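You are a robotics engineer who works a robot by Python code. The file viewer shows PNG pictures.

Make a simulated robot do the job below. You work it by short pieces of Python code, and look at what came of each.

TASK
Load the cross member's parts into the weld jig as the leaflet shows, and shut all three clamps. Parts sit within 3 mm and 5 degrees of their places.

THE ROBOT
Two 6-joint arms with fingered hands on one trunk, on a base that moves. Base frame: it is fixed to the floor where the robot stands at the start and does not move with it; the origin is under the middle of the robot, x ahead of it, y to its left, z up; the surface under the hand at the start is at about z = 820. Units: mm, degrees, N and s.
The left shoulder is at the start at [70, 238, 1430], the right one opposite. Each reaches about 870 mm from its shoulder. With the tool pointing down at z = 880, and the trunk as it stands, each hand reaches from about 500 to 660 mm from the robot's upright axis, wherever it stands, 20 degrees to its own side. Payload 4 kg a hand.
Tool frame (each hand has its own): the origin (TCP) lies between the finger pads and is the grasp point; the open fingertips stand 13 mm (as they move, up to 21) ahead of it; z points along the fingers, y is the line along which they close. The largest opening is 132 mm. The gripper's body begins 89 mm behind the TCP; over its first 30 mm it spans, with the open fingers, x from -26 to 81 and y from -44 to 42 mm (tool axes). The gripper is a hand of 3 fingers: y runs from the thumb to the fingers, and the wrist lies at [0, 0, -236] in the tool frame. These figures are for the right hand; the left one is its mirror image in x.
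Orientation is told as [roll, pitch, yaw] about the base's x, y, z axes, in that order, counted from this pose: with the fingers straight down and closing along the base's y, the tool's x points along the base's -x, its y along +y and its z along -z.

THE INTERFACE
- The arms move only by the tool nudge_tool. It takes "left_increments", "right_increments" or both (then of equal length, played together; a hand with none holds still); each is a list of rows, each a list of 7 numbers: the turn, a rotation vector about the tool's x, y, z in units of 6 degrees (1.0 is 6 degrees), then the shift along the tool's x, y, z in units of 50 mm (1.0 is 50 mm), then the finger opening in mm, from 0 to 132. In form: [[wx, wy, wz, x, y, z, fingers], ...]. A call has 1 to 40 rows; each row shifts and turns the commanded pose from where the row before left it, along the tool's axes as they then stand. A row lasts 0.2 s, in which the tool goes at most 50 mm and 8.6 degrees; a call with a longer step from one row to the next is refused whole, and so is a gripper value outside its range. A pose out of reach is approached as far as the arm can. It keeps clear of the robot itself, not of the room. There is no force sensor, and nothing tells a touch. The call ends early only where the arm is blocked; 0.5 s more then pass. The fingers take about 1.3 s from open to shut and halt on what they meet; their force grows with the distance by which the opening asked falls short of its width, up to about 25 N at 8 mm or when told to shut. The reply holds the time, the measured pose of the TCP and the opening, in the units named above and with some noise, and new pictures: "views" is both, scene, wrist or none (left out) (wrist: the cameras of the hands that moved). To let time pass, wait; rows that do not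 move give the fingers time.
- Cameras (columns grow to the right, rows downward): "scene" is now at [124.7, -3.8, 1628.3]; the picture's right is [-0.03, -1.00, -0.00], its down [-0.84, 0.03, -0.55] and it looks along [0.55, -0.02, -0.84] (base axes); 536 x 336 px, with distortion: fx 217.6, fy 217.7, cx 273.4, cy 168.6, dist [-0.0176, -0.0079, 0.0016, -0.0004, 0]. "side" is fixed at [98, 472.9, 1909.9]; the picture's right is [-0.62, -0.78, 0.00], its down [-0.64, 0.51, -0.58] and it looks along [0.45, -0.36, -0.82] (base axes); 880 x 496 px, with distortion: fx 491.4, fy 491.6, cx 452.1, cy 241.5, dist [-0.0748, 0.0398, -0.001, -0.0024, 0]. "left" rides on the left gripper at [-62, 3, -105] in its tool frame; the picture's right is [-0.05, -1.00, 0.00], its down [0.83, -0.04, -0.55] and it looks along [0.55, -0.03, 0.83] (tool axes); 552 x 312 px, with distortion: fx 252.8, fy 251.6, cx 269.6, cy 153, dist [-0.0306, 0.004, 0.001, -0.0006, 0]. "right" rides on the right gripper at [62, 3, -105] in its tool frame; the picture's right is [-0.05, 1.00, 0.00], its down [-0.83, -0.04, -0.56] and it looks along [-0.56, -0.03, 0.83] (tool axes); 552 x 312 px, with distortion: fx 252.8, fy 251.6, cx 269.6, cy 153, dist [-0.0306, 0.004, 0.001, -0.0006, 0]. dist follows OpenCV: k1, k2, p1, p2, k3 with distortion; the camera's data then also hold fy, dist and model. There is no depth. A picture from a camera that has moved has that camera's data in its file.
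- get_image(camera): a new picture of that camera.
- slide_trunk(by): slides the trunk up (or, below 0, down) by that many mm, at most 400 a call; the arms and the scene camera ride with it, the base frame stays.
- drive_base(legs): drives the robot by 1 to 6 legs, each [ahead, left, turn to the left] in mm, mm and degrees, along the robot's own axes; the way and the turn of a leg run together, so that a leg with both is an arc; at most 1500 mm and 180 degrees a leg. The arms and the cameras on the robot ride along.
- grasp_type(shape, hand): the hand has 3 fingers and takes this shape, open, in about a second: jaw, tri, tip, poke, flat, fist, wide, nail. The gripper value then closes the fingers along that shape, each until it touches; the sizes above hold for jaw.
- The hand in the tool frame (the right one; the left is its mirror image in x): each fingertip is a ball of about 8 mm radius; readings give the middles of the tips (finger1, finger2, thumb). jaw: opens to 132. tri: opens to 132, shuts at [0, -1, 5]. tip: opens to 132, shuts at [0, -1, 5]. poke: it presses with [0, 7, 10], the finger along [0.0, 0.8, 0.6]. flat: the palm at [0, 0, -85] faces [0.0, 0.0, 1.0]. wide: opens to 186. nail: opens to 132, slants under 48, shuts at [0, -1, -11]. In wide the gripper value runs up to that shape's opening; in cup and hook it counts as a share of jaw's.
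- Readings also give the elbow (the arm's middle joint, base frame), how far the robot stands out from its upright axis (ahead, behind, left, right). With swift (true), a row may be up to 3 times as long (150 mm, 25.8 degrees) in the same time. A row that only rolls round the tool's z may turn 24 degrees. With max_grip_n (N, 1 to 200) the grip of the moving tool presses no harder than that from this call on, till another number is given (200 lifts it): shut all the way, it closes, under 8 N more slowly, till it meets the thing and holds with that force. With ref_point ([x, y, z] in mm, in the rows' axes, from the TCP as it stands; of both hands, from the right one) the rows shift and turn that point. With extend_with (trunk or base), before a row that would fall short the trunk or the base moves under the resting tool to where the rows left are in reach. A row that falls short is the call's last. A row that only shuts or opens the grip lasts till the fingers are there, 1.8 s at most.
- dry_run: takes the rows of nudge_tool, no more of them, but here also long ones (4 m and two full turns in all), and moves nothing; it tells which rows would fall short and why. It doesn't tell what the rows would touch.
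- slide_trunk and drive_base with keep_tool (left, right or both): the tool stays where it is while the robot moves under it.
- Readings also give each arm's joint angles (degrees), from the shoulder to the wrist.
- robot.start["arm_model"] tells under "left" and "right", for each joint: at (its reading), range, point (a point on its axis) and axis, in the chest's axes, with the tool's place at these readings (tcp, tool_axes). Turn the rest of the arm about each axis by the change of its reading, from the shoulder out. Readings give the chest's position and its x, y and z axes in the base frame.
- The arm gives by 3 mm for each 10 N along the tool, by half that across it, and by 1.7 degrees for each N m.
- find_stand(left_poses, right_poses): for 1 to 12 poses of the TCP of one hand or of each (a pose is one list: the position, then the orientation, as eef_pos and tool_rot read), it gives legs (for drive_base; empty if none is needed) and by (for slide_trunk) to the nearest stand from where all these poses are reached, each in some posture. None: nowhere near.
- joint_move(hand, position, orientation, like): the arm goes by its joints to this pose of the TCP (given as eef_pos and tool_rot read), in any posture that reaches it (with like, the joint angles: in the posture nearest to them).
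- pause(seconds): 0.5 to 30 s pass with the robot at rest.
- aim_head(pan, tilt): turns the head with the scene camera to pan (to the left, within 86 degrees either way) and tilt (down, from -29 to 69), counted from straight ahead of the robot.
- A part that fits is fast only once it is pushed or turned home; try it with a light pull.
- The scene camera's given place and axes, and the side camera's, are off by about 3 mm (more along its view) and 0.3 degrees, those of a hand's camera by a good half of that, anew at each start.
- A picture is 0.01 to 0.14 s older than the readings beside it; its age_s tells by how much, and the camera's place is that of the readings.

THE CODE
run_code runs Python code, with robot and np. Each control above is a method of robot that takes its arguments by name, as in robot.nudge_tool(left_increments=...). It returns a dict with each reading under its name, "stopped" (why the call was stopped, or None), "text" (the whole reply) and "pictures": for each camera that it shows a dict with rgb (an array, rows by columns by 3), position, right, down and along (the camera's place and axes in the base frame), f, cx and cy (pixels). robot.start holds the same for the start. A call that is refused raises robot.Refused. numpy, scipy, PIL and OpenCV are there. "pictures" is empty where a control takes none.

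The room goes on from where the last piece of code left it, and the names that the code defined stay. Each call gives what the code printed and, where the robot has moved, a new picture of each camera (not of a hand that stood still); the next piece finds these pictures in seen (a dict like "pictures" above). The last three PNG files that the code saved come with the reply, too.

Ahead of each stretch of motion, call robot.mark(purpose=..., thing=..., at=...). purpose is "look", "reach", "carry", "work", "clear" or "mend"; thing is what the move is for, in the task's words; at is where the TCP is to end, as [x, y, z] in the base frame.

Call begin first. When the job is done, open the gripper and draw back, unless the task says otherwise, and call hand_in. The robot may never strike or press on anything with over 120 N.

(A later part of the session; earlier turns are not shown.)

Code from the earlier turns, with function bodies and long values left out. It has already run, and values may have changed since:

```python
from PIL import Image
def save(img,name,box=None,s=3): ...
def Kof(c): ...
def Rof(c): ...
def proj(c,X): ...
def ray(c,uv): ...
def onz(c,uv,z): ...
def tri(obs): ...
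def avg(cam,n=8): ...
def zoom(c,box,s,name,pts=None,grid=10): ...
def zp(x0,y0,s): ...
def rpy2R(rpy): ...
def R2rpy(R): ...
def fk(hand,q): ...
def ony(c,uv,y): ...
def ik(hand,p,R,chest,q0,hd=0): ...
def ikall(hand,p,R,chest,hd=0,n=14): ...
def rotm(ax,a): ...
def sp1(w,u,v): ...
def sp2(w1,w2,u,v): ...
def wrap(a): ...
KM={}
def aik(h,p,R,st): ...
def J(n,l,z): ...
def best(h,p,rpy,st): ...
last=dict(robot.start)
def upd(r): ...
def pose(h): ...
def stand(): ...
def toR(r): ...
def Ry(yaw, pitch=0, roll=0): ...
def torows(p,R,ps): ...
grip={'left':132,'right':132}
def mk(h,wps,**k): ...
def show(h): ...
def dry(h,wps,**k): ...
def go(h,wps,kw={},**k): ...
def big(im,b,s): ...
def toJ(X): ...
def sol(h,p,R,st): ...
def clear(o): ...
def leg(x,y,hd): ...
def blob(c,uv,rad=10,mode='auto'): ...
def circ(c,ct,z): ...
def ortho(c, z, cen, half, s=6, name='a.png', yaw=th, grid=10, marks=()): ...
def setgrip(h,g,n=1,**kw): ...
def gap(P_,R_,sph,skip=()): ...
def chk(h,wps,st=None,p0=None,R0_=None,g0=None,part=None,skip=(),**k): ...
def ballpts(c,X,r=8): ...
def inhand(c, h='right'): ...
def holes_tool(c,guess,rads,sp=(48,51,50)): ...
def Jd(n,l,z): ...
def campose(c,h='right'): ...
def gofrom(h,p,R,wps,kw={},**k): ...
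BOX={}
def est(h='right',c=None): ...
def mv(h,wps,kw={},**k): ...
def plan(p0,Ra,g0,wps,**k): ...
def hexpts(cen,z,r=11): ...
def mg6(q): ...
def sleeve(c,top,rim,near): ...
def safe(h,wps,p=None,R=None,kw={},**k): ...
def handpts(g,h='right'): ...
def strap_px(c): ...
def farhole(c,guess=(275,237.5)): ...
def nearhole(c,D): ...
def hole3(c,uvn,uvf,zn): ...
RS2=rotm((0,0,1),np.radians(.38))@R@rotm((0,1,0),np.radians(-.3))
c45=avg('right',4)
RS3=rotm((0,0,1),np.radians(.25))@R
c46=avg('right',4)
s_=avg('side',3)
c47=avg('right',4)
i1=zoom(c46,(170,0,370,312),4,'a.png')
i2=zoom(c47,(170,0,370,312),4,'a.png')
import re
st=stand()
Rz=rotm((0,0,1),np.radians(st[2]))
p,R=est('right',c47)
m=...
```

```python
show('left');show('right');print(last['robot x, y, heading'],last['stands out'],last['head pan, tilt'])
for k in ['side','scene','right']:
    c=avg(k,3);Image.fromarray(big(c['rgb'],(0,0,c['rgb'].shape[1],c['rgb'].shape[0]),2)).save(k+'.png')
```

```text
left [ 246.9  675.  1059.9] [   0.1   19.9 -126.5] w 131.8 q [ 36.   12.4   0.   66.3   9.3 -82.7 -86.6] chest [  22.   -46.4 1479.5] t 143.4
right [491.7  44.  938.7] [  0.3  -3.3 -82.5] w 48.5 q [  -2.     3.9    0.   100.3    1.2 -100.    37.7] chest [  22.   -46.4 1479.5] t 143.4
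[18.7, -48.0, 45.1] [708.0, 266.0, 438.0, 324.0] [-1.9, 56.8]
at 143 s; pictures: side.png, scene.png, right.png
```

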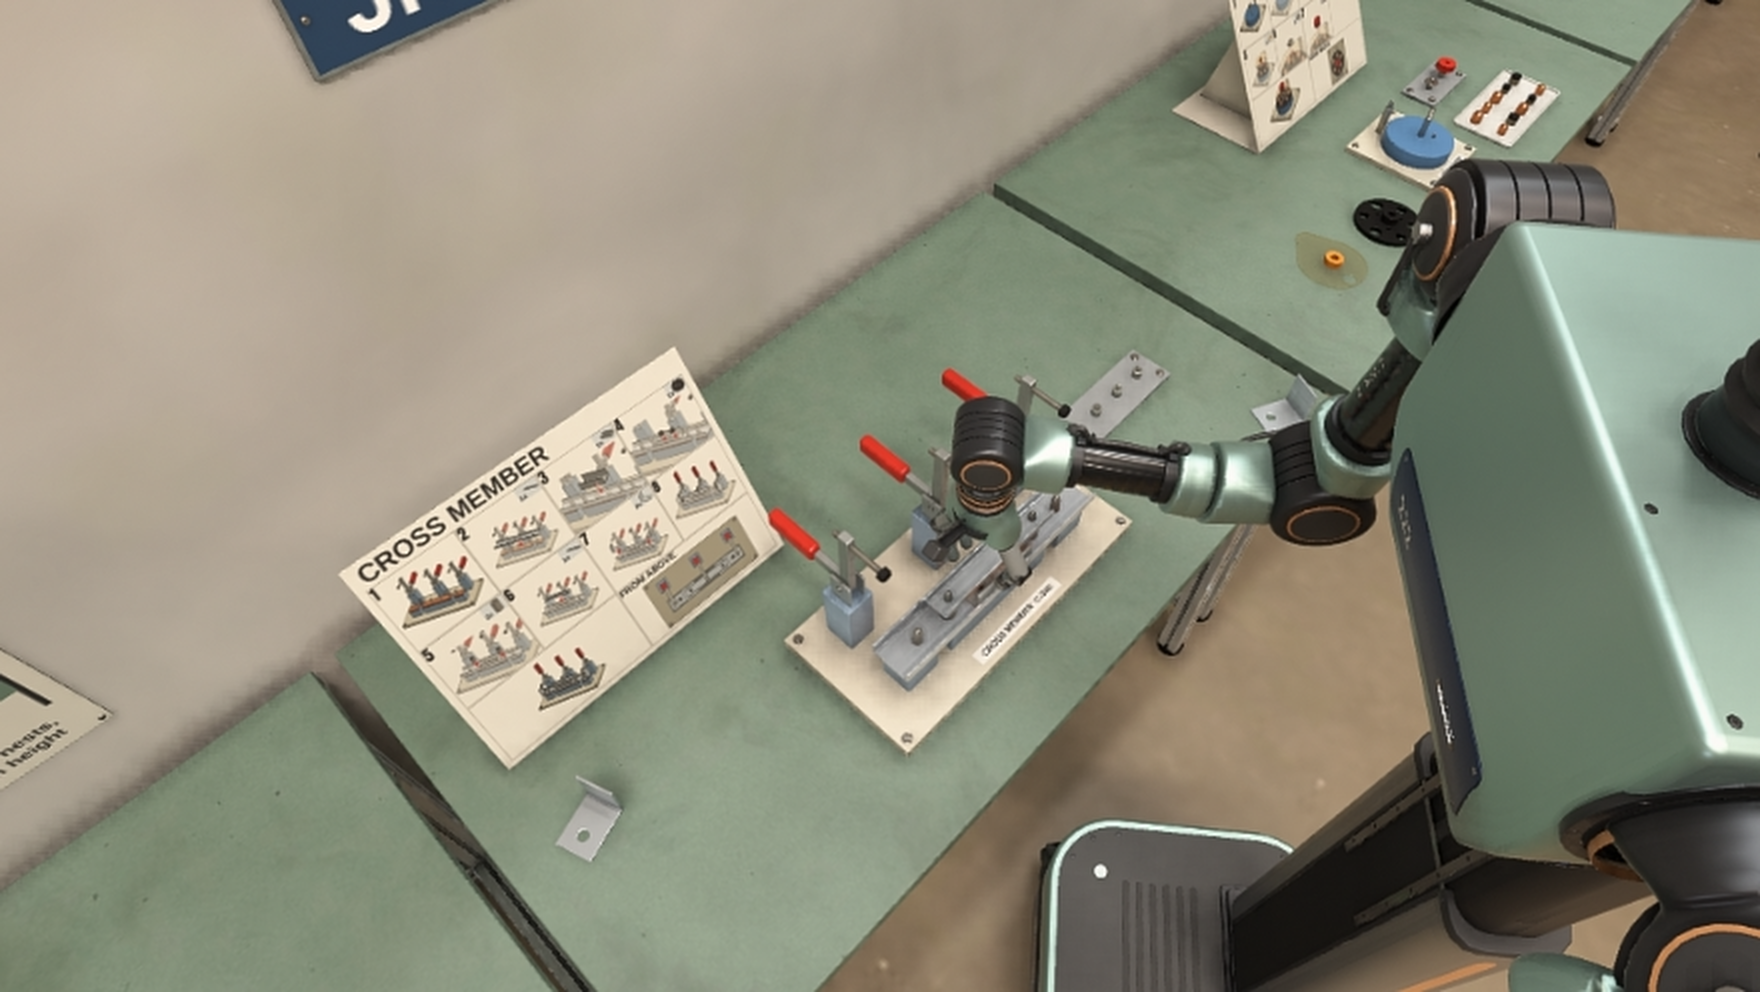

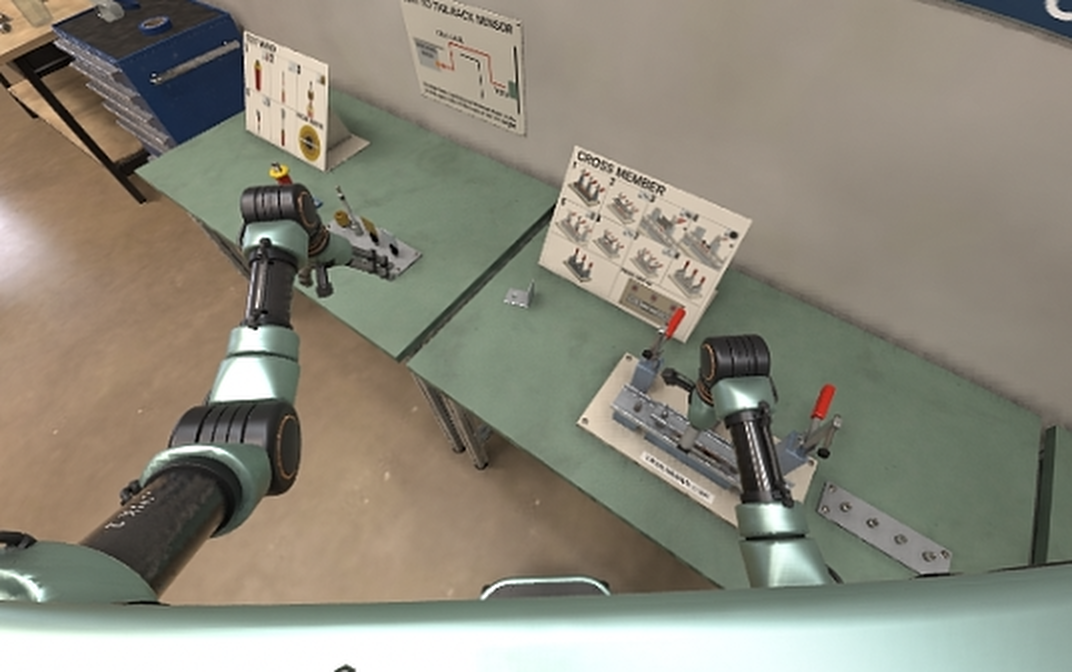

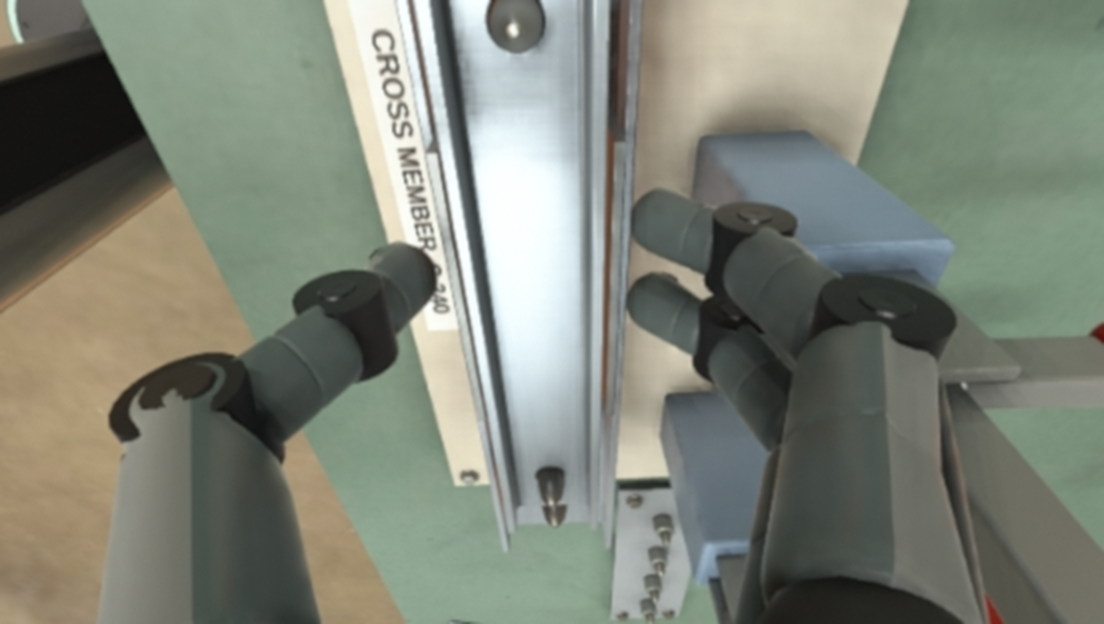

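```python
BOX['strap']=((-20,20),(-95,95),(923,936))
st=stand();print(st)
for cz in(1480,1440,1400,1360):
  for nm,p,R in [('pick',(448,-536,862),Ry(-17,-12)),('hover',(448,-536,940),Ry(-17,-12)),('place',J(0,-168,935),Ry(7.6,-12)),('above',J(0,-168,975),Ry(7.6,-12))]:
    o=aik('right',p,R,(st[0],st[1],st[2],cz));print(cz,nm,[(q[0].round(),round(q[1])) for q in o])
c=avg('side',8);zoom(c,(600,170,690,240),12,'a.png');zoom(c,(260,375,330,440),12,'b.png')
print(robot.find_stand(right_poses=[[448,-536,862,*R2rpy(Ry(-17,-12))],[*J(0,-168,935),*R2rpy(Ry(7.6,-12))]])['text'])
```

```text
(22.0, -46.4, 45.1, 1479.5)
1480 pick []
1480 hover []
1480 place [(array([-37.,  46.,   0., 115.,  26., -66., -30.]), 29), (array([ -37.,   46.,    0.,  115., -154.,   66.,  150.]), 10)]
1480 above [(array([-41.,  59.,   0., 122.,  31., -65., -19.]), 22), (array([ -41.,   59.,    0.,  122., -149.,   65.,  161.]), 11)]
1440 pick []
1440 hover []
1440 place [(array([-41.,  59.,   0., 122.,  31., -65., -19.]), 22), (array([ -41.,   59.,    0.,  122., -149.,   65.,  161.]), 11)]
1440 above []
1400 pick []
1400 hover []
1400 place []
1400 above []
1360 pick []
1360 hover []
1360 place []
1360 above []
legs: [[-150.0, -75.0, 0.0]]
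by: 0.0
at 143 s; pictures: scene, side, a.png, b.png
```

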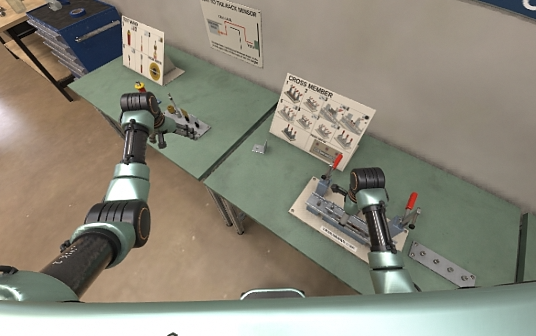

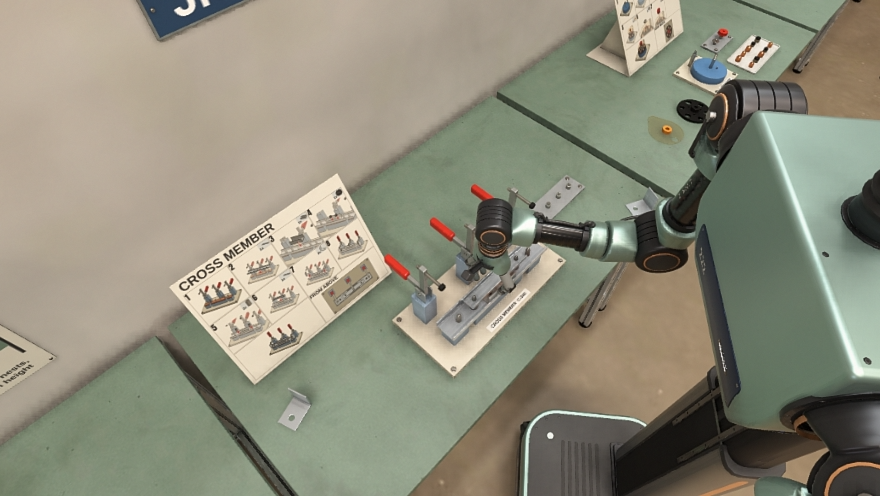

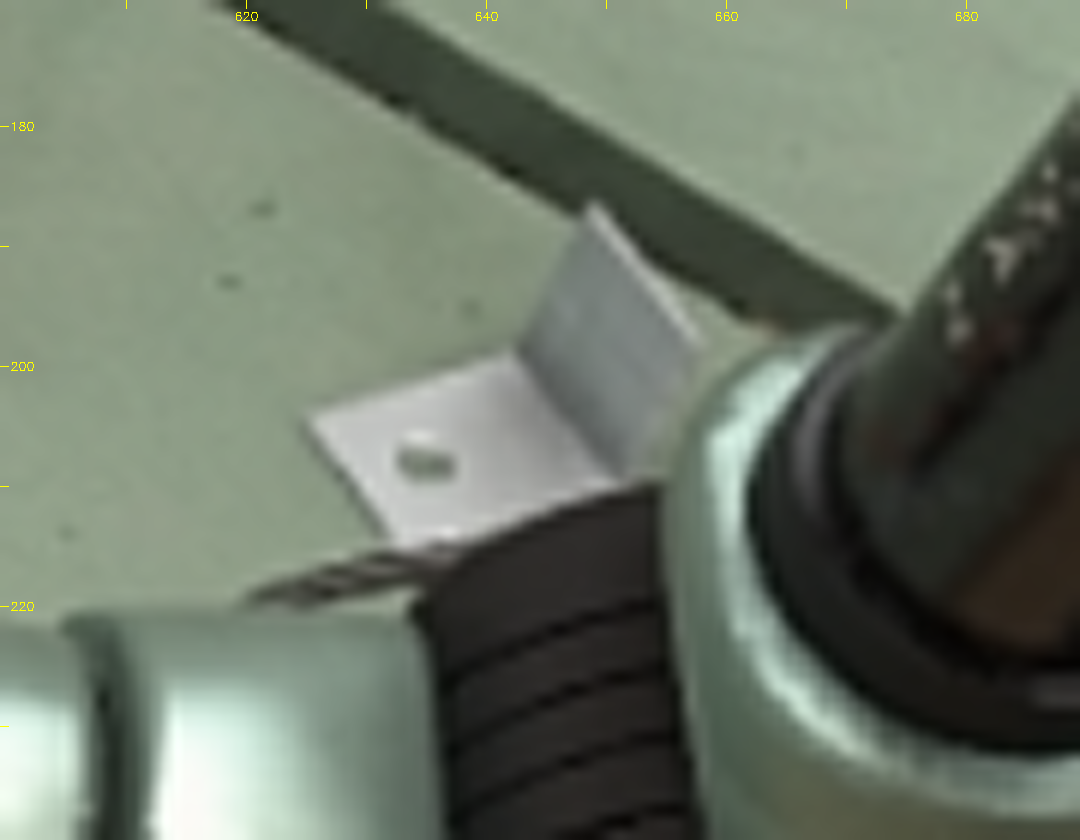

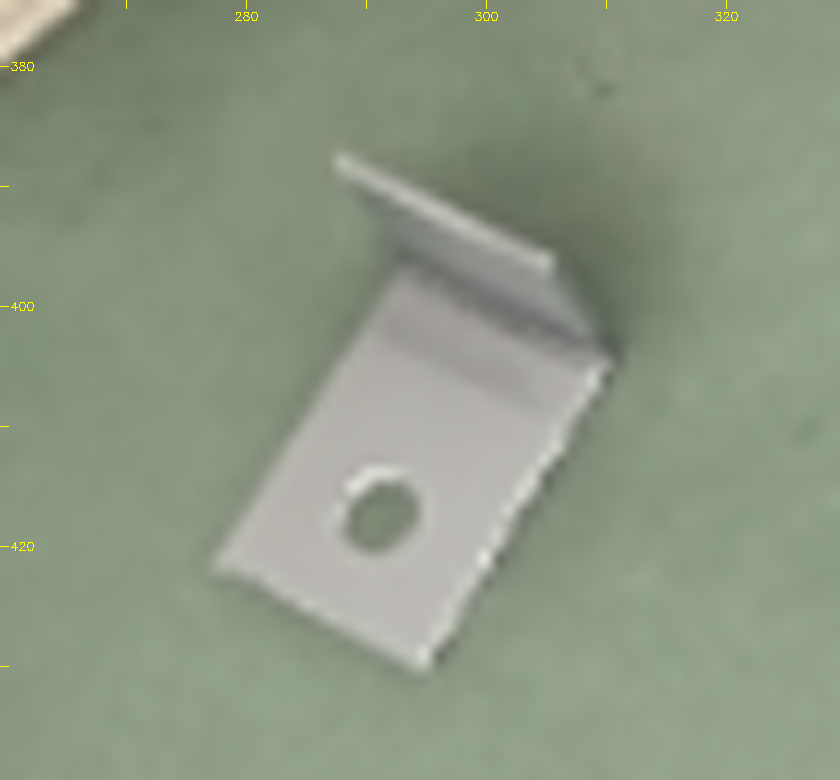

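```python
import itertools,time
def hpose(h,l,phi,lam,r=95):
    p=J(93+r*np.cos(np.radians(phi)),l,949+r*np.sin(np.radians(phi)))
    return p,(Ry(7.6,-lam) if h=='right' else Ry(187.6,lam))
def marg(h,p,R,st):
    o=sol(h,p,R,st)
    return -99 if o is None else min(mg6(o[0]),o[1])
def legok(st,m=300):
    for L in((460,-545),(304,579)):
        d=rotm((0,0,1),-np.radians(st[2]))[:2,:2]@(np.array(L)-st[:2])
        if abs(d[0])<m+30 and abs(d[1])<m+30: return False
    return True
def search(ps,ns,ls,hs,zs,top=8):
    res=[]
    for n0,l0,hd,cz in itertools.product(ns,ls,hs,zs):
        b=J(n0,l0,0);st=(b[0],b[1],hd,cz)
        if not legok(np.array(st)): continue
        m=99
        for h,p,R in ps:
            m=min(m,marg(h,p,R,st))
            if m<0: break
        if m>0: res.append((round(m,1),n0,l0,hd,cz))
    return sorted(res)[::-1][:top]
pkR=[('right',(448,-536,z),Ry(-17,-12)) for z in(862,950)];pkL=[('left',(567,523,z),Ry(27,12)) for z in(862,950)]
plR=[('right',J(0,-168,z),Ry(7.6,-12)) for z in(935,975)];plL=[('left',J(0,168,z),Ry(187.6,12)) for z in(935,975)]
t0=time.time()
print('B',search(pkL+plL+pkR,range(-420,-290,20),range(-90,41,20),(-15,-8,0,7.6,15),(1400,1440,1480)),time.time()-t0)
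print('A',search(pkL+plR+pkR,range(-420,-290,20),range(-90,61,20),(-15,-8,0,7.6,15),(1400,1440,1480)),time.time()-t0)
for lam in(35,55):
  for h,pl,ls,hs in(('right',plR,range(-100,301,50),(7.6,20,35,45,55,65)),('left',plL,range(-400,101,50),(7.6,-5,-20,-30,-40,-50))):
    ps=[(h,*hpose(h,l,phi,lm)) for l in(151,-151) for phi,lm in((91,lam),(9,3))]+pl
    print(lam,h,search(ps,range(-480,-290,40),ls,hs,(1440,1490),5),time.time()-t0)
```

```text
B [(np.float64(15.8), -380, 30, -15, 1480), (np.float64(15.2), -360, 10, -8, 1480), (np.float64(14.4), -420, 30, -15, 1440), (np.float64(13.7), -360, 30, -15, 1480), (np.float64(13.5), -340, -10, -8, 1480), (np.float64(13.1), -360, 10, -15, 1480), (np.float64(12.7), -360, -10, -15, 1480), (np.float64(12.2), -380, 10, -8, 1440)] 0.9196381568908691
A [] 1.6746342182159424
35 right [] 2.0429041385650635
35 left [] 2.409249782562256
55 right [(np.float64(7.8), -440, 300, 20, 1490)] 2.823176622390747
55 left [(np.float64(7.3), -440, -300, -5, 1490)] 3.3114640712738037
at 143 s; pictures: none, as the robot has not moved
```

```python
def arcm(h,l,st,l0=3,l1=55,n=5):
    return min(marg(h,*hpose(h,l,9+82*t,l0+(l1-l0)*t),st) for t in np.linspace(0,1,n))
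for hd in(7.6,27.6,47.6):
  for la,lb in((3,45),(9,60),(9,75)):
    print('hd',hd,'lam',la,lb,' cols: base l0-l =',list(range(-100,651,50)))
    for n0 in range(-520,-239,40):
        print(n0,' '.join('%3s'%('.' if (m:=arcm('right',0,(*J(n0,dl,0)[:2],hd,1490),la,lb))<0 else int(m)) for dl in range(-100,651,50)))
print(KM['right']['rg'])
```

```text
hd 7.6 lam 3 45  cols: base l0-l = [-100, -50, 0, 50, 100, 150, 200, 250, 300, 350, 400, 450, 500, 550, 600, 650]
-520   .   .   .   .   .   .   .   .   .   .   .   .   .   .   .   .
-480   .   .   .   .   .   .   .   .   .   .   .   .   .   .   .   .
-440   .   .   .   .   .   .   0  20  25  18   .   .   .   .   .   .
-400   .   .   .   .   .   .   .  20  27  30  33  25   .   .   .   .
-360   .   .   .   .   .   .   .  20  21  24  28  31  28  14   .   .
-320   .   .   .   .   .   .   .  15  17  19  23  15   .   .   .   .
-280   .   .   .   .   .   .   .  11  13  15  10   .   .   .   .   .
-240   .   .   .   .   .   .   .   8   9   9   .   .   .   .   .   .
hd 7.6 lam 9 60  cols: base l0-l = [-100, -50, 0, 50, 100, 150, 200, 250, 300, 350, 400, 450, 500, 550, 600, 650]
-520   .   .   .   .   .   .   .   .   .   .   .   .   .   .   .   .
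-480   .   .   .   .   .   .   3  11   .   .   .   .   .   .   .   .
-440   .   .   .   .   .   .   1  20  29  34  26   8   .   .   .   .
-400   .   .   .   .   .   .   .  21  30  33  36  38  25   .   .   .
-360   .   .   .   .   .   .   .  21  26  28  31  28  27  27   .   .
-320   .   .   .   .   .   .   .  21  22  24  22  18  14  13  16   .
-280   .   .   .   .   .   .   .  16  17  16  12   6   .   .   .   9
-240   .   .   .   .   .   .   .  12  11   8   3   .   .   .   .   .
hd 7.6 lam 9 75  cols: base l0-l = [-100, -50, 0, 50, 100, 150, 200, 250, 300, 350, 400, 450, 500, 550, 600, 650]
-520   .   .   .   .   .   .   .   .   .   .   .   .   .   .   .   .
-480   .   .   .   .   .   .   4  11   .   .   .   .   .   .   .   .
-440   .   .   .   .   .   .   2  20  29  34  26   3   .   .   .   .
-400   .   .   .   .   .   .   0  21  30  34  36  33  16   .   .   .
-360   .   .   .   .   .   .   .  21  28  30  32  31  31  19   .   .
-320   .   .   .   .   .   .   .  22  25  25  24  23  23  24   6   .
-280   .   .   .   .   .   .   .   1  19  18  17  15  13  11  14  11
-240   .   .   .   .   .   .   .   .  13  12  10   6   .   .   .   .
hd 27.6 lam 3 45  cols: base l0-l = [-100, -50, 0, 50, 100, 150, 200, 250, 300, 350, 400, 450, 500, 550, 600, 650]
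-520   .   .   .   .  18  24  25  24  17   .   .   .   .   .   .   .
-480   .   .   .   .  15  27  26  27  29  20   .   .   .   .   .   .
-440   .   .   .   .   6  21  21  21  22   .   .   .   .   .   .   .
-400   .   .   .   .   .  16  16  16  11   .   .   .   .   .   .   .
-360   .   .   .   .   .  12  11  12   .   .   .   .   .   .   .   .
-320   .   .   .   .   .   6   8   9   .   .   .   .   .   .   .   .
-280   .   .   .   .   .   .   6   2   .   .   .   .   .   .   .   .
-240   .   .   .   .   .   .   1   .   .   .   .   .   .   .   .   .
hd 27.6 lam 9 60  cols: base l0-l = [-100, -50, 0, 50, 100, 150, 200, 250, 300, 350, 400, 450, 500, 550, 600, 650]
-520   .   .   .   .  16  32  35  36  34  27  12   .   .   .   .   .
-480   .   .   .   .   9  30  30  30  29  22  14   .   .   .   .   .
-440   .   .   .   .   1  26  25  26  22  13   .   .   .   .   .   .
-400   .   .   .   .   .  19  21  21  14   .   .   .   .   .   .   .
-360   .   .   .   .   .  10  16  14   7   .   .   .   .   .   .   .
-320   .   .   .   .   .   .  12   8   1   .   .   .   .   .   .   .
-280   .   .   .   .   .   .   6   1   .   .   .   .   .   .   .   .
-240   .   .   .   .   .   .   .   .   .   .   .   .   .   .   .   .
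hd 27.6 lam 9 75  cols: base l0-l = [-100, -50, 0, 50, 100, 150, 200, 250, 300, 350, 400, 450, 500, 550, 600, 650]
-520   .   .   .   .  13  29  39  38  34  27  12   .   .   .   .   .
-480   .   .   .   .   7  27  34  35  31  27  23  20   .   .   .   .
-440   .   .   .   .   0  21  29  28  24  20  13   4   .   .   .   .
-400   .   .   .   .   .  15  25  22  18  13   .   .   .   .   .   .
-360   .   .   .   .   .   7  19  16  12   4   .   .   .   .   .   .
-320   .   .   .   .   .   0  13  10   6   .   .   .   .   .   .   .
-280   .   .   .   .   .   .   8   5   1   .   .   .   .   .   .   .
-240   .   .   .   .   .   .   2   0   .   .   .   .   .   .   .   .
hd 47.6 lam 3 45  cols: base l0-l = [-100, -50, 0, 50, 100, 150, 200, 250, 300, 350, 400, 450, 500, 550, 600, 650]
-520   6  22  29  26  24  23   .   .   .   .   .   .   .   .   .   .
-480   .   9  24  20  19  18   .   .   .   .   .   .   .   .   .   .
-440   .   .  16  16  14  14   .   .   .   .   .   .   .   .   .   .
-400   .   .   .  12  10  10   .   .   .   .   .   .   .   .   .   .
-360   .   .   .   3   8   6   .   .   .   .   .   .   .   .   .   .
-320   .   .   .   .   5   1   .   .   .   .   .   .   .   .   .   .
-280   .   .   .   .   .   .   .   .   .   .   .   .   .   .   .   .
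-240   .   .   .   .   .   .   .   .   .   .   .   .   .   .   .   .
hd 47.6 lam 9 60  cols: base l0-l = [-100, -50, 0, 50, 100, 150, 200, 250, 300, 350, 400, 450, 500, 550, 600, 650]
-520   .  12  28  30  28  25  14   .   .   .   .   .   .   .   .   .
-480   .   .  17  25  23  20   .   .   .   .   .   .   .   .   .   .
-440   .   .   2  21  19  15   .   .   .   .   .   .   .   .   .   .
-400   .   .   .   8  15  11   .   .   .   .   .   .   .   .   .   .
-360   .   .   .   .  12   6   .   .   .   .   .   .   .   .   .   .
-320   .   .   .   .   .   1   .   .   .   .   .   .   .   .   .   .
-280   .   .   .   .   .   .   .   .   .   .   .   .   .   .   .   .
-240   .   .   .   .   .   .   .   .   .   .   .   .   .   .   .   .
hd 47.6 lam 9 75  cols: base l0-l = [-100, -50, 0, 50, 100, 150, 200, 250, 300, 350, 400, 450, 500, 550, 600, 650]
-520   .   7  21  33  32  27  20   .   .   .   .   .   .   .   .   .
-480   .   .  10  28  27  23  14   .   .   .   .   .   .   .   .   .
-440   .   .   .  16  23  18   7   .   .   .   .   .   .   .   .   .
-400   .   .   .   2  19  13   .   .   .   .   .   .   .   .   .   .
-360   .   .   .   .   8   9   .   .   .   .   .   .   .   .   .   .
-320   .   .   .   .   .   4   .   .   .   .   .   .   .   .   .   .
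-280   .   .   .   .   .   0   .   .   .   .   .   .   .   .   .   .
-240   .   .   .   .   .   .   .   .   .   .   .   .   .   .   .   .
[[ -66.  170.]
 [ -23.  147.]
 [   0.    0.]
 [   2.  144.]
 [-164.  164.]
 [-115.  115.]
 [-172.  172.]]
at 143 s; pictures: none, as the robot has not moved
```

```python
ps=plR+[('right',*hpose('right',l,phi,lm)) for l in(151,-151) for phi,lm in((91,75),(9,9),(50,42))]+[('right',hpose('right',l,9,9)[0]+[0,0,60],Ry(7.6,-15)) for l in(151,-151)]
for r_ in search(ps,range(-560,-399,15),range(180,361,15),(20,23,26,29,32,35,38),(1450,1470,1490),10): print(r_)
print()
for r_ in search(pkL+plL+pkR,range(-440,-319,15),range(-30,91,15),(-25,-20,-15,-10,-5),(1440,1460,1480),10): print(r_)
stB=(*J(-380,30,0)[:2],-15,1480)
for h,p,R in pkL+plL+pkR: print(h,np.round(p),sol(h,p,R,stB)[0].round())
```

```text
(np.float64(22.5), -440, 345, 20, 1490)
(np.float64(21.4), -470, 315, 23, 1490)
(np.float64(20.7), -455, 330, 20, 1490)
(np.float64(19.4), -440, 330, 20, 1490)
(np.float64(18.8), -440, 360, 20, 1490)
(np.float64(18.2), -485, 315, 23, 1470)
(np.float64(18.1), -485, 285, 26, 1490)
(np.float64(17.7), -455, 330, 20, 1470)
(np.float64(17.7), -485, 300, 23, 1470)
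(np.float64(17.6), -470, 330, 20, 1470)

(np.float64(19.8), -425, 90, -20, 1480)
(np.float64(19.2), -440, 90, -20, 1460)
(np.float64(18.8), -410, 75, -20, 1480)
(np.float64(18.3), -425, 90, -20, 1460)
(np.float64(18.1), -410, 60, -20, 1480)
(np.float64(18.0), -425, 75, -25, 1480)
(np.float64(17.5), -410, 60, -15, 1460)
(np.float64(17.4), -425, 75, -20, 1460)
(np.float64(17.1), -395, 75, -20, 1480)
(np.float64(17.1), -410, 90, -25, 1480)
left [567 523 862] [ 15.  43.   0.  31.  49. -73.  90.]
left [567 523 950] [ -3.  56.   0.  61.  64. -82. 106.]
left [472. 190. 935.] [-29.   5.   0. 121.  -1. -81. -65.]
left [472. 190. 975.] [-29.   6.   0. 128.   0. -88. -64.]
right [ 448 -536  862] [  4.  25.   0.  70.  28. -64. -97.]
right [ 448 -536  950] [  0.  33.   0.  88.  33. -77. -89.]
at 143 s; pictures: none, as the robot has not moved
```

```python
stB=(*J(-410,70,0)[:2],-18,1480);stC=(*J(-465,318,0)[:2],22.5,1490)
def RF(st,a,l,z): return np.array([st[0],st[1],0])+rotm((0,0,1),np.radians(st[2]))@[a,l,z]
def toRF(st,p): return rotm((0,0,1),-np.radians(st[2]))@(np.array(p,float)-[st[0],st[1],0])
def both(wl,wr,kw={},dry=False,pl=None,pr=None,**k):
    rows={}
    for h,w,p0 in(('left',wl,pl),('right',wr,pr)):
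        p,R=p0 or est(h);rows[h]=torows(p,R,plan(p,R,grip[h],w,**k))
    n=max(len(r) for r in rows.values());print('rows',{h:len(r) for h,r in rows.items()})
    for h in rows: rows[h]+=[[0.]*6+[rows[h][-1][6]]]*(n-len(rows[h]))
    t=robot.dry_run(left_increments=rows['left'][:40],right_increments=rows['right'][:40])['text']
    if dry or not t.startswith('every'): print('DRY',t);return False
    for i in range(0,n,40):
        r=upd(robot.nudge_tool(left_increments=rows['left'][i:i+40],right_increments=rows['right'][i:i+40],**kw))
        if r.get('stopped'): break
    for h,w in(('left',wl),('right',wr)):
        grip[h]=rows[h][-1][6];show(h);print('  J',toJ(pose(h)[0]),'aim',toJ(np.array(w[-1][0])))
    return True
st=stand()
lb=toRF(stB,(567,523,990));print(lb,toRF(stB,(448,-536,940)))
hd=st[2]
wl=[(RF(st,570,450,1040),Ry(hd-100,6),40),(RF(st,450,545,1012),Ry(hd-28,2),None),(RF(st,*lb),Ry(hd+45,12),None)]
wr=[(J(-1,20,960),None,None,14),(J(-55,16,964),None,None,25),(RF(st,295,-265,985),Ry(hd+1,-12),40)]
print('right');chk('right',wr)
print('left');chk('left',wl)
both(wl,wr,dry=True)
lg=leg(stB[0]-3,stB[1]-1,stB[2]);print(lg)
def sweep(lg,st,hands,n=11):
    for t in np.linspace(0,1,n):
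        a=np.radians(lg[2]*t);V=np.eye(2) if abs(a)<1e-6 else np.array([[np.sin(a),-(1-np.cos(a))],[1-np.cos(a),np.sin(a)]])/a
        d=rotm((0,0,1),np.radians(st[2]))[:2,:2]@V@(np.array(lg[:2])*t);s=(st[0]+d[0],st[1]+d[1],st[2]+lg[2]*t,st[3]);o=[]
        for h,p,R,g in hands:
            P_=RF(s,*toRF(st,p));R_=rotm((0,0,1),a)@R;o.append((P_.round(),toJ(P_).round(),gap(P_,R_,handpts(g,h))))
        print(np.round(s),*o)
sweep(lg,st,[('right',wr[-1][0],wr[-1][1],40),('left',wl[-1][0],wl[-1][1],40)])
```

```text
[314.36 611.71 990.  ] [ 528.43 -432.23  940.  ]
right
[ -1.  21. 949.] (13, 164) (6, 'strap') 
[ -7.  20. 960.] (11, 176) (9, 'pad1') 
[-30.  18. 962.] (11, 188) (13, 'strap') 
[-52.  11. 966.] (10, 202) (16, 'strap') 
[-54.  10. 966.] (11, 205) (18, 'strap') 
[-56.   8. 967.] (12, 209) (20, 'strap') 
[-59.   6. 968.] (12, 214) (22, 'strap') 
[-61.   3. 969.] (11, 218) (24, 'strap') 
[-63.   0. 970.] (11, 223) (26, 'strap') 
[-65.  -3. 971.] (11, 227) (29, 'strap') 
[-66.  -6. 973.] (11, 231) (32, 'strap') 
[-68.  -9. 974.] (12, 235) (35, 'strap') 
[-70. -12. 975.] (14, 239) (38, 'strap') 
[-71. -16. 976.] (16, 243) (42, 'strap') 
[-73. -19. 978.] (18, 247) (47, 'strap') 
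[-75. -22. 979.] (17, 250) (52, 'strap') 
[-76. -25. 980.] (16, 254) (56, 'strap') 
[-78. -29. 982.] (15, 252) (55, 'strap') 
[-80. -32. 983.] (15, 251) (54, 'strap') 
[-81. -35. 984.] (14, 249) (54, 'strap') 
[-82. -36. 985.] (14, 248) (54, 'strap') 
[-82. -37. 985.] (14, 248) (54, 'strap') 
left
[-163.  679. 1059.] (32, 559) (491, 'pad0') 
[-172.  681. 1058.] (31, 561) (496, 'pad0') 
[-186.  682. 1056.] (30, 565) (501, 'pad0') 
[-202.  684. 1054.] (28, 571) (501, 'pad0') 
[-217.  687. 1052.] (26, 577) (503, 'pad0') 
[-232.  689. 1050.] (24, 584) (506, 'pad0') 
[-248.  691. 1047.] (22, 592) (511, 'pad0') 
[-263.  693. 1045.] (21, 601) (517, 'pad0') 
[-278.  694. 1043.] (19, 610) (525, 'pad0') 
[-294.  696. 1041.] (18, 620) (534, 'pad0') 
[-310.  697. 1038.] (17, 631) (545, 'pad0') 
[-327.  698. 1035.] (17, 643) (555, 'pad0') 
[-344.  698. 1032.] (17, 655) (568, 'pad0') 
[-360.  698. 1029.] (17, 667) (581, 'pad0') 
[-377.  699. 1026.] (17, 681) (596, 'pad0') 
[-394.  699. 1023.] (18, 694) (612, 'pad0') 
[-411.  699. 1020.] (18, 708) (626, 'chan') 
[-428.  699. 1017.] (20, 722) (632, 'chan') 
[-445.  698. 1014.] (21, 737) (637, 'chan') 
[-461.  697. 1011.] (22, 749) (643, 'chan') 
[-477.  695. 1008.] (22, 759) (649, 'chan') 
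[-493.  692. 1006.] (22, 770) (655, 'chan') 
[-509.  688. 1004.] (23, 781) (663, 'chan') 
[-525.  685. 1001.] (24, 793) (671, 'chan') 
[-541.  682.  999.] (25, 805) (681, 'chan') 
[-557.  679.  996.] (26, 817) (691, 'chan') 
[-573.  676.  994.] (28, 830) (703, 'chan') 
[-588.  673.  992.] (29, 841) (714, 'chan') 
[-597.  671.  991.] (30, 849) (722, 'chan') 
[-601.  670.  990.] (31, 852) (725, 'chan') 
rows {'left': 30, 'right': 22}
DRY every row is in reach
left fingertips at the last pose, as now bent (base frame): [[-264.0, 619.0, 982.0], [-264.0, 596.0, 987.0], [-115.0, 608.0, 986.0]]
right fingertips at the last pose, as now bent (base frame): [[387.0, -10.0, 978.0], [404.0, 7.0, 983.0], [442.0, -46.0, 981.0]]
[79.67442822683466, 73.21372070385283, -63.1]
[  22.  -46.   45. 1480.] (array([418., -24., 985.]), array([-82., -37., 985.]), (54, 'strap')) (array([-189.,  608.,  990.]), array([-601.,  670.,  990.]), (725, 'chan'))
[  23.  -36.   39. 1480.] (array([419., -57., 985.]), array([-86., -70., 985.]), (59, 'strap')) (array([-115.,  638.,  990.]), array([-523.,  690.,  990.]), (683, 'chan'))
[  25.  -25.   32. 1480.] (array([416., -90., 985.]), array([ -93., -102.,  985.]), (73, 'strap')) (array([-38., 660., 990.]), array([-444.,  701.,  990.]), (640, 'chan'))
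[  29.  -15.   26. 1480.] (array([ 410., -122.,  985.]), array([-103., -133.,  985.]), (85, 'strap')) (array([ 41., 673., 990.]), array([-364.,  704.,  990.]), (597, 'chan'))
[  33.   -5.   20. 1480.] (array([ 401., -154.,  985.]), array([-117., -163.,  985.]), (101, 'strap')) (array([121., 677., 990.]), array([-284.,  698.,  990.]), (554, 'chan'))
[  39.    4.   14. 1480.] (array([ 387., -184.,  985.]), array([-134., -191.,  985.]), (114, 'chan')) (array([201., 673., 990.]), array([-205.,  683.,  990.]), (511, 'chan'))
[  45.   13.    7. 1480.] (array([ 371., -213.,  985.]), array([-154., -217.,  985.]), (129, 'chan')) (array([280., 659., 990.]), array([-129.,  659.,  990.]), (471, 'chan'))
[  53.   21.    1. 1480.] (array([ 352., -239.,  985.]), array([-176., -241.,  985.]), (151, 'chan')) (array([357., 638., 990.]), array([-55., 627., 990.]), (425, 'pad0'))
[  61.   28.   -5. 1480.] (array([ 330., -264.,  985.]), array([-202., -262.,  985.]), (177, 'chan')) (array([431., 607., 990.]), array([ 14., 587., 990.]), (380, 'pad0'))
[  70.   34.  -12. 1480.] (array([ 305., -285.,  985.]), array([-229., -281.,  985.]), (206, 'chan')) (array([502., 569., 990.]), array([ 79., 540., 990.]), (329, 'pad0'))
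[  79.   39.  -18. 1480.] (array([ 278., -304.,  985.]), array([-258., -296.,  985.]), (236, 'chan')) (array([567., 524., 990.]), array([138., 486., 990.]), (275, 'handle0'))
at 143 s; pictures: scene, side
```

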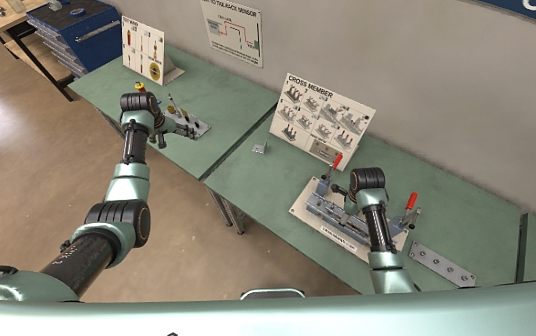

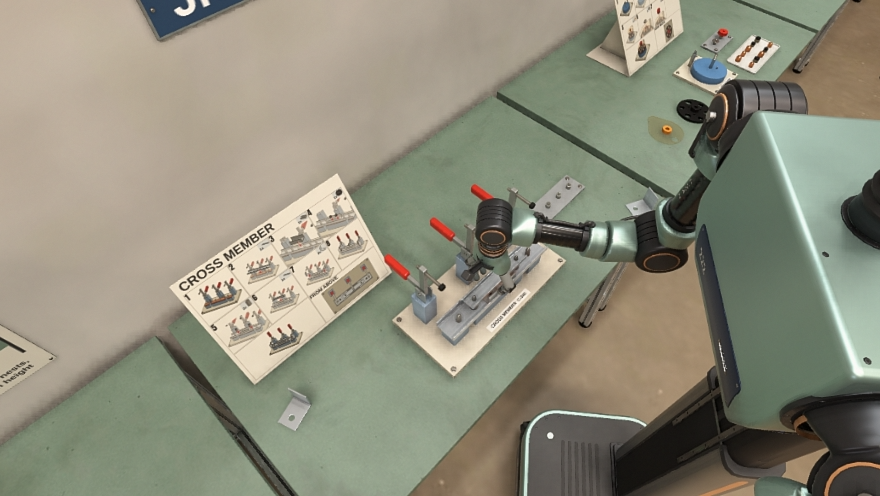

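```python
robot.mark(purpose='clear',thing='top strap',at=[float(x) for x in wr[-1][0]])
ok=both(wl,wr)
print(last['robot x, y, heading'],last['chest position'])
c=avg('side',6);zoom(c,(420,220,580,360),7,'a.png')
```

```text
rows {'left': 30, 'right': 22}
left [-190.8  608.3  991.2] [-0.2 11.7 89.9] w 40.3 q [ -8.4  62.5   0.   69.1  72.  -83.1 114.6] chest [  19.   -47.6 1478.8] t 150.4
  J [-602.05  670.61  991.2 ] aim [-600.7   670.18  990.  ]
right [418.2 -24.  984.8] [  0.4 -11.9  46.1] w 39.6 q [-30.7  12.8   0.  130.5  10.  -87.1 -82.9] chest [  19.   -47.6 1478.8] t 150.4
  J [-82.03 -36.68 984.8 ] aim [-82.35 -37.14 985.  ]
[18.7, -48.0, 45.1] [19.0, -47.6, 1478.8]
at 150 s; pictures: scene, right, left, side, a.png
```

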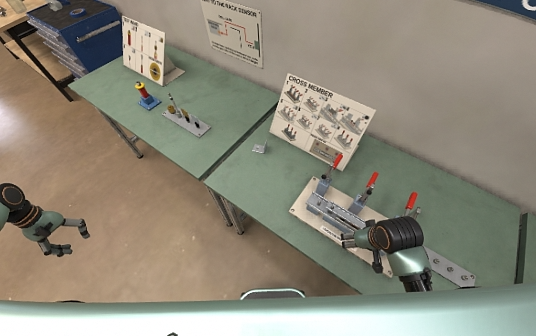

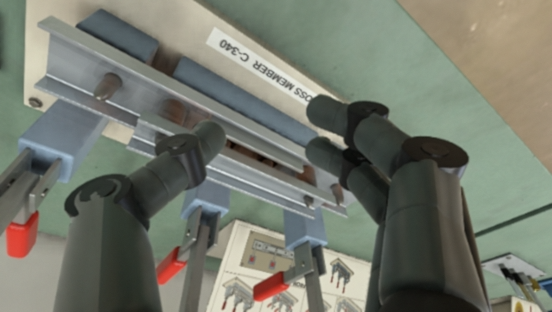

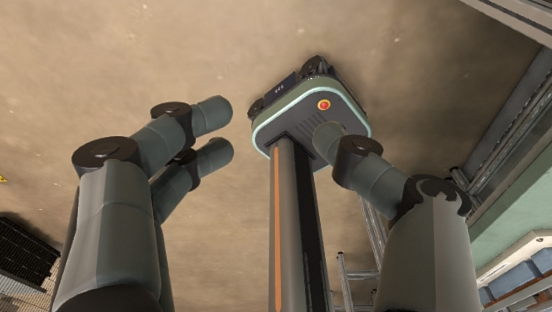

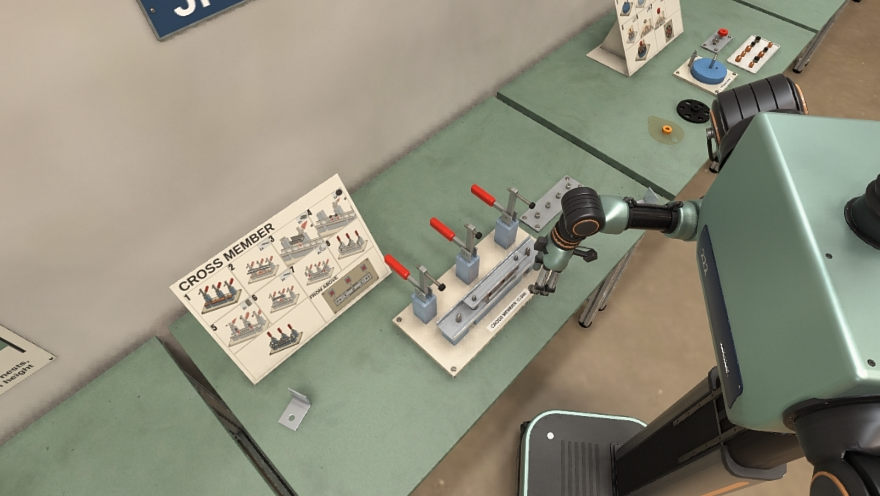

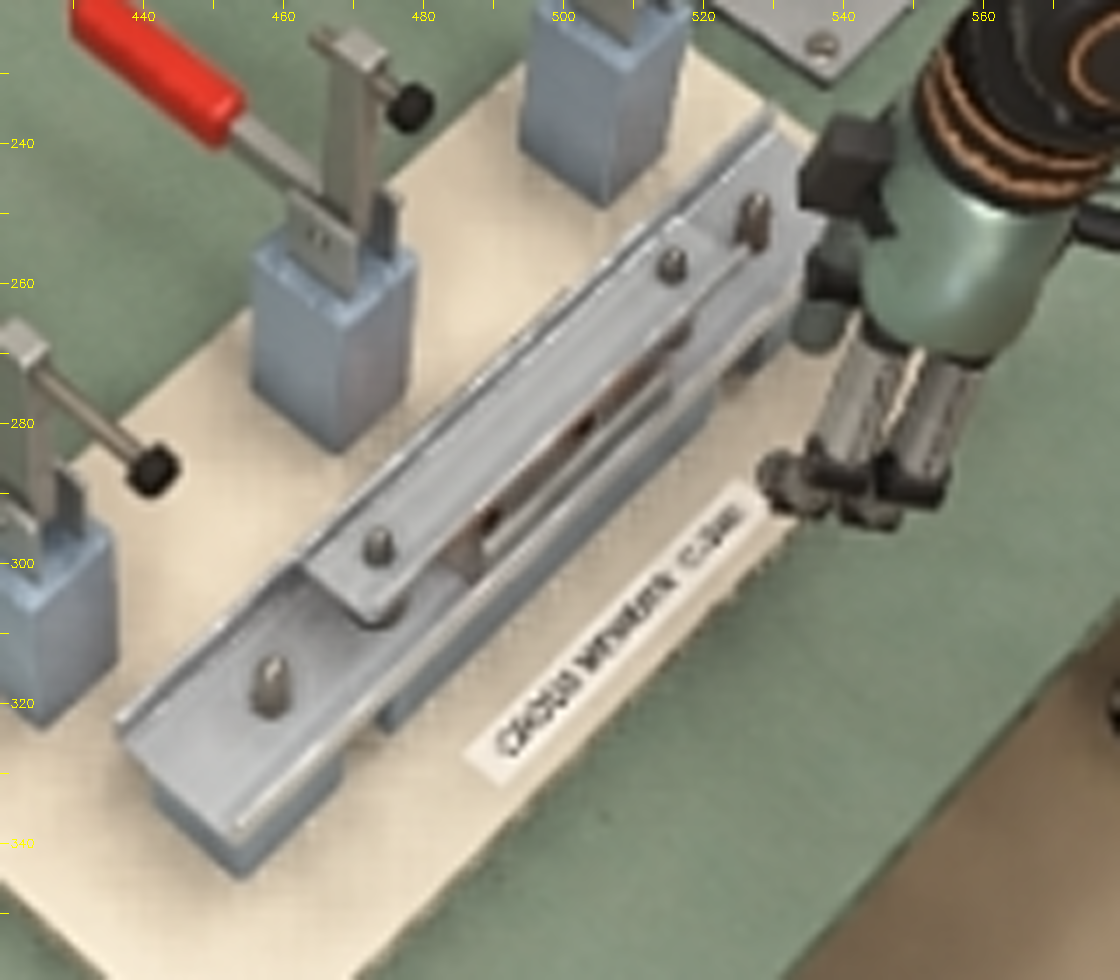

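```python
lg=leg(*stB[:3]);print(lg)
robot.mark(purpose='reach',thing='L-brackets',at=[567,523,990])
r=upd(robot.drive_base(legs=[lg]));print(r['text'][:1500]);show('left');show('right')
```

```text
[82.99026706267023, 73.49711094046835, -63.1]
clock: 153.7
left_eef_pos: [572.8, 520.6, 990.1]
left_tool_rot: [-0.1, 11.9, 26.6]
left_width: 40.3
left_shape: jaw
left_fingertips: [[-11.8, 28.1, 5.0], [11.8, 27.2, 5.1], [0.5, -28.8, 3.2]]
left_joint angles: [-8.2, 62.3, 0.0, 68.9, 71.8, -83.4, 114.4]
left_elbow: [317.5, 507.2, 1328.3]
right_eef_pos: [282.2, -307.5, 985.8]
right_tool_rot: [0.4, -12.0, -17.1]
right_width: 39.6
right_shape: jaw
right_fingertips: [[11.6, 27.6, 5.0], [-11.9, 27.7, 5.2], [0.1, -28.6, 4.0]]
right_joint angles: [-30.6, 12.8, 0.0, 130.5, 10.1, -87.1, -82.9]
right_elbow: [-76.6, -237.9, 1194.8]
trunk travel left (down, up): [-926.0, 14.0]
robot x, y, heading: [80.7, 37.9, -18.2]
stands out: [403.0, 256.0, 702.0, 366.0]
chest position: [81.2, 39.5, 1480.0]
chest axes: [[0.9492, -0.3145, -0.0006], [0.3145, 0.9492, -0.0013], [0.001, 0.0011, 1.0]]
head pan, tilt: [-1.9, 56.8]
left [572.8 520.6 990.1] [-0.1 11.9 26.6] w 40.3 q [ -8.2  62.3   0.   68.9  71.8 -83.4 114.4] chest [  81.2   39.5 1480. ] t 153.7
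right [ 282.2 -307.5  985.8] [  0.4 -12.  -17.1] w 39.6 q [-30.6  12.8   0.  130.5  10.1 -87.1 -82.9] chest [  81.2   39.5 1480. ] t 153.7
at 154 s; pictures: scene, right, left, side
```

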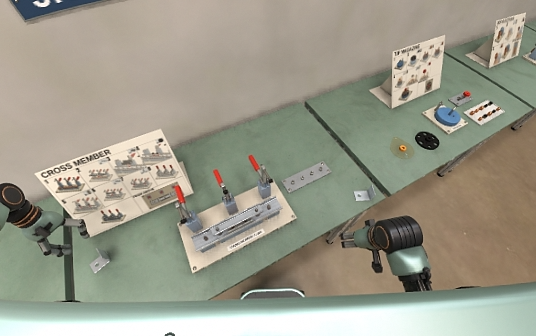

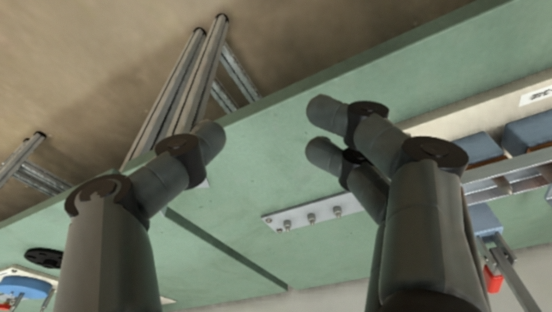

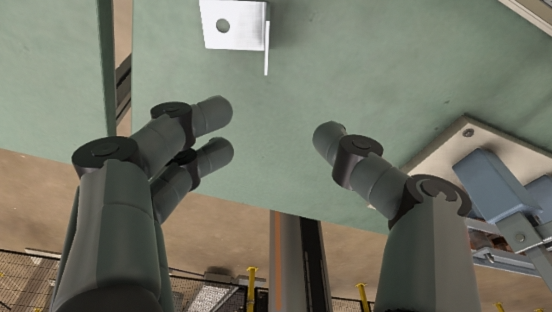

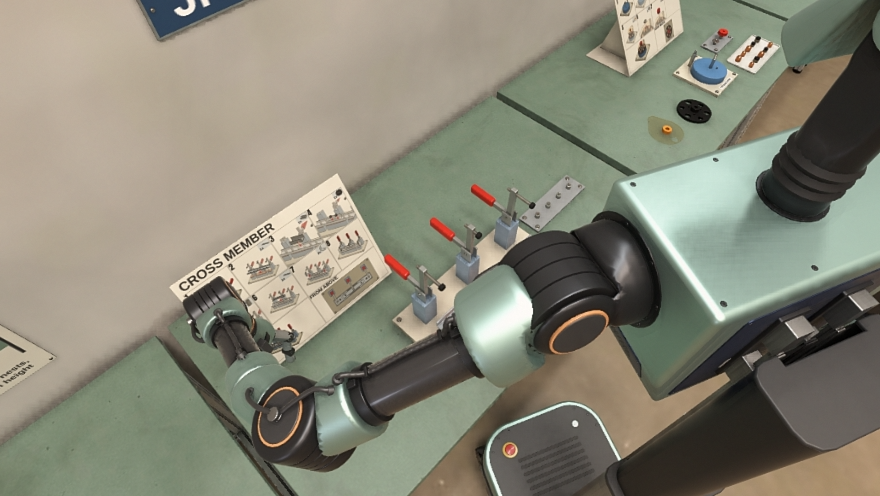

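```python
cL=avg('left',8);zoom(cL,(185,0,295,85),10,'a.png')
cS=avg('scene',8);zoom(cS,(340,175,390,215),16,'b.png',pts=proj(cS,[(448,-536,876),(448,-536,821),(460,-497.5,823)]))
print(campose(cL,'left')[0],R2rpy(campose(cL,'left')[1]))
hl=blob(cL,(223,25),13);print(circ(cL,hl,823.5))
```

```text
[572.85 520.21 990.99] [ 0.09 11.94 26.81]
(array([545.7 , 559.19, 823.5 ]), np.float64(13.46416320871024))
at 154 s; pictures: a.png, b.png
```

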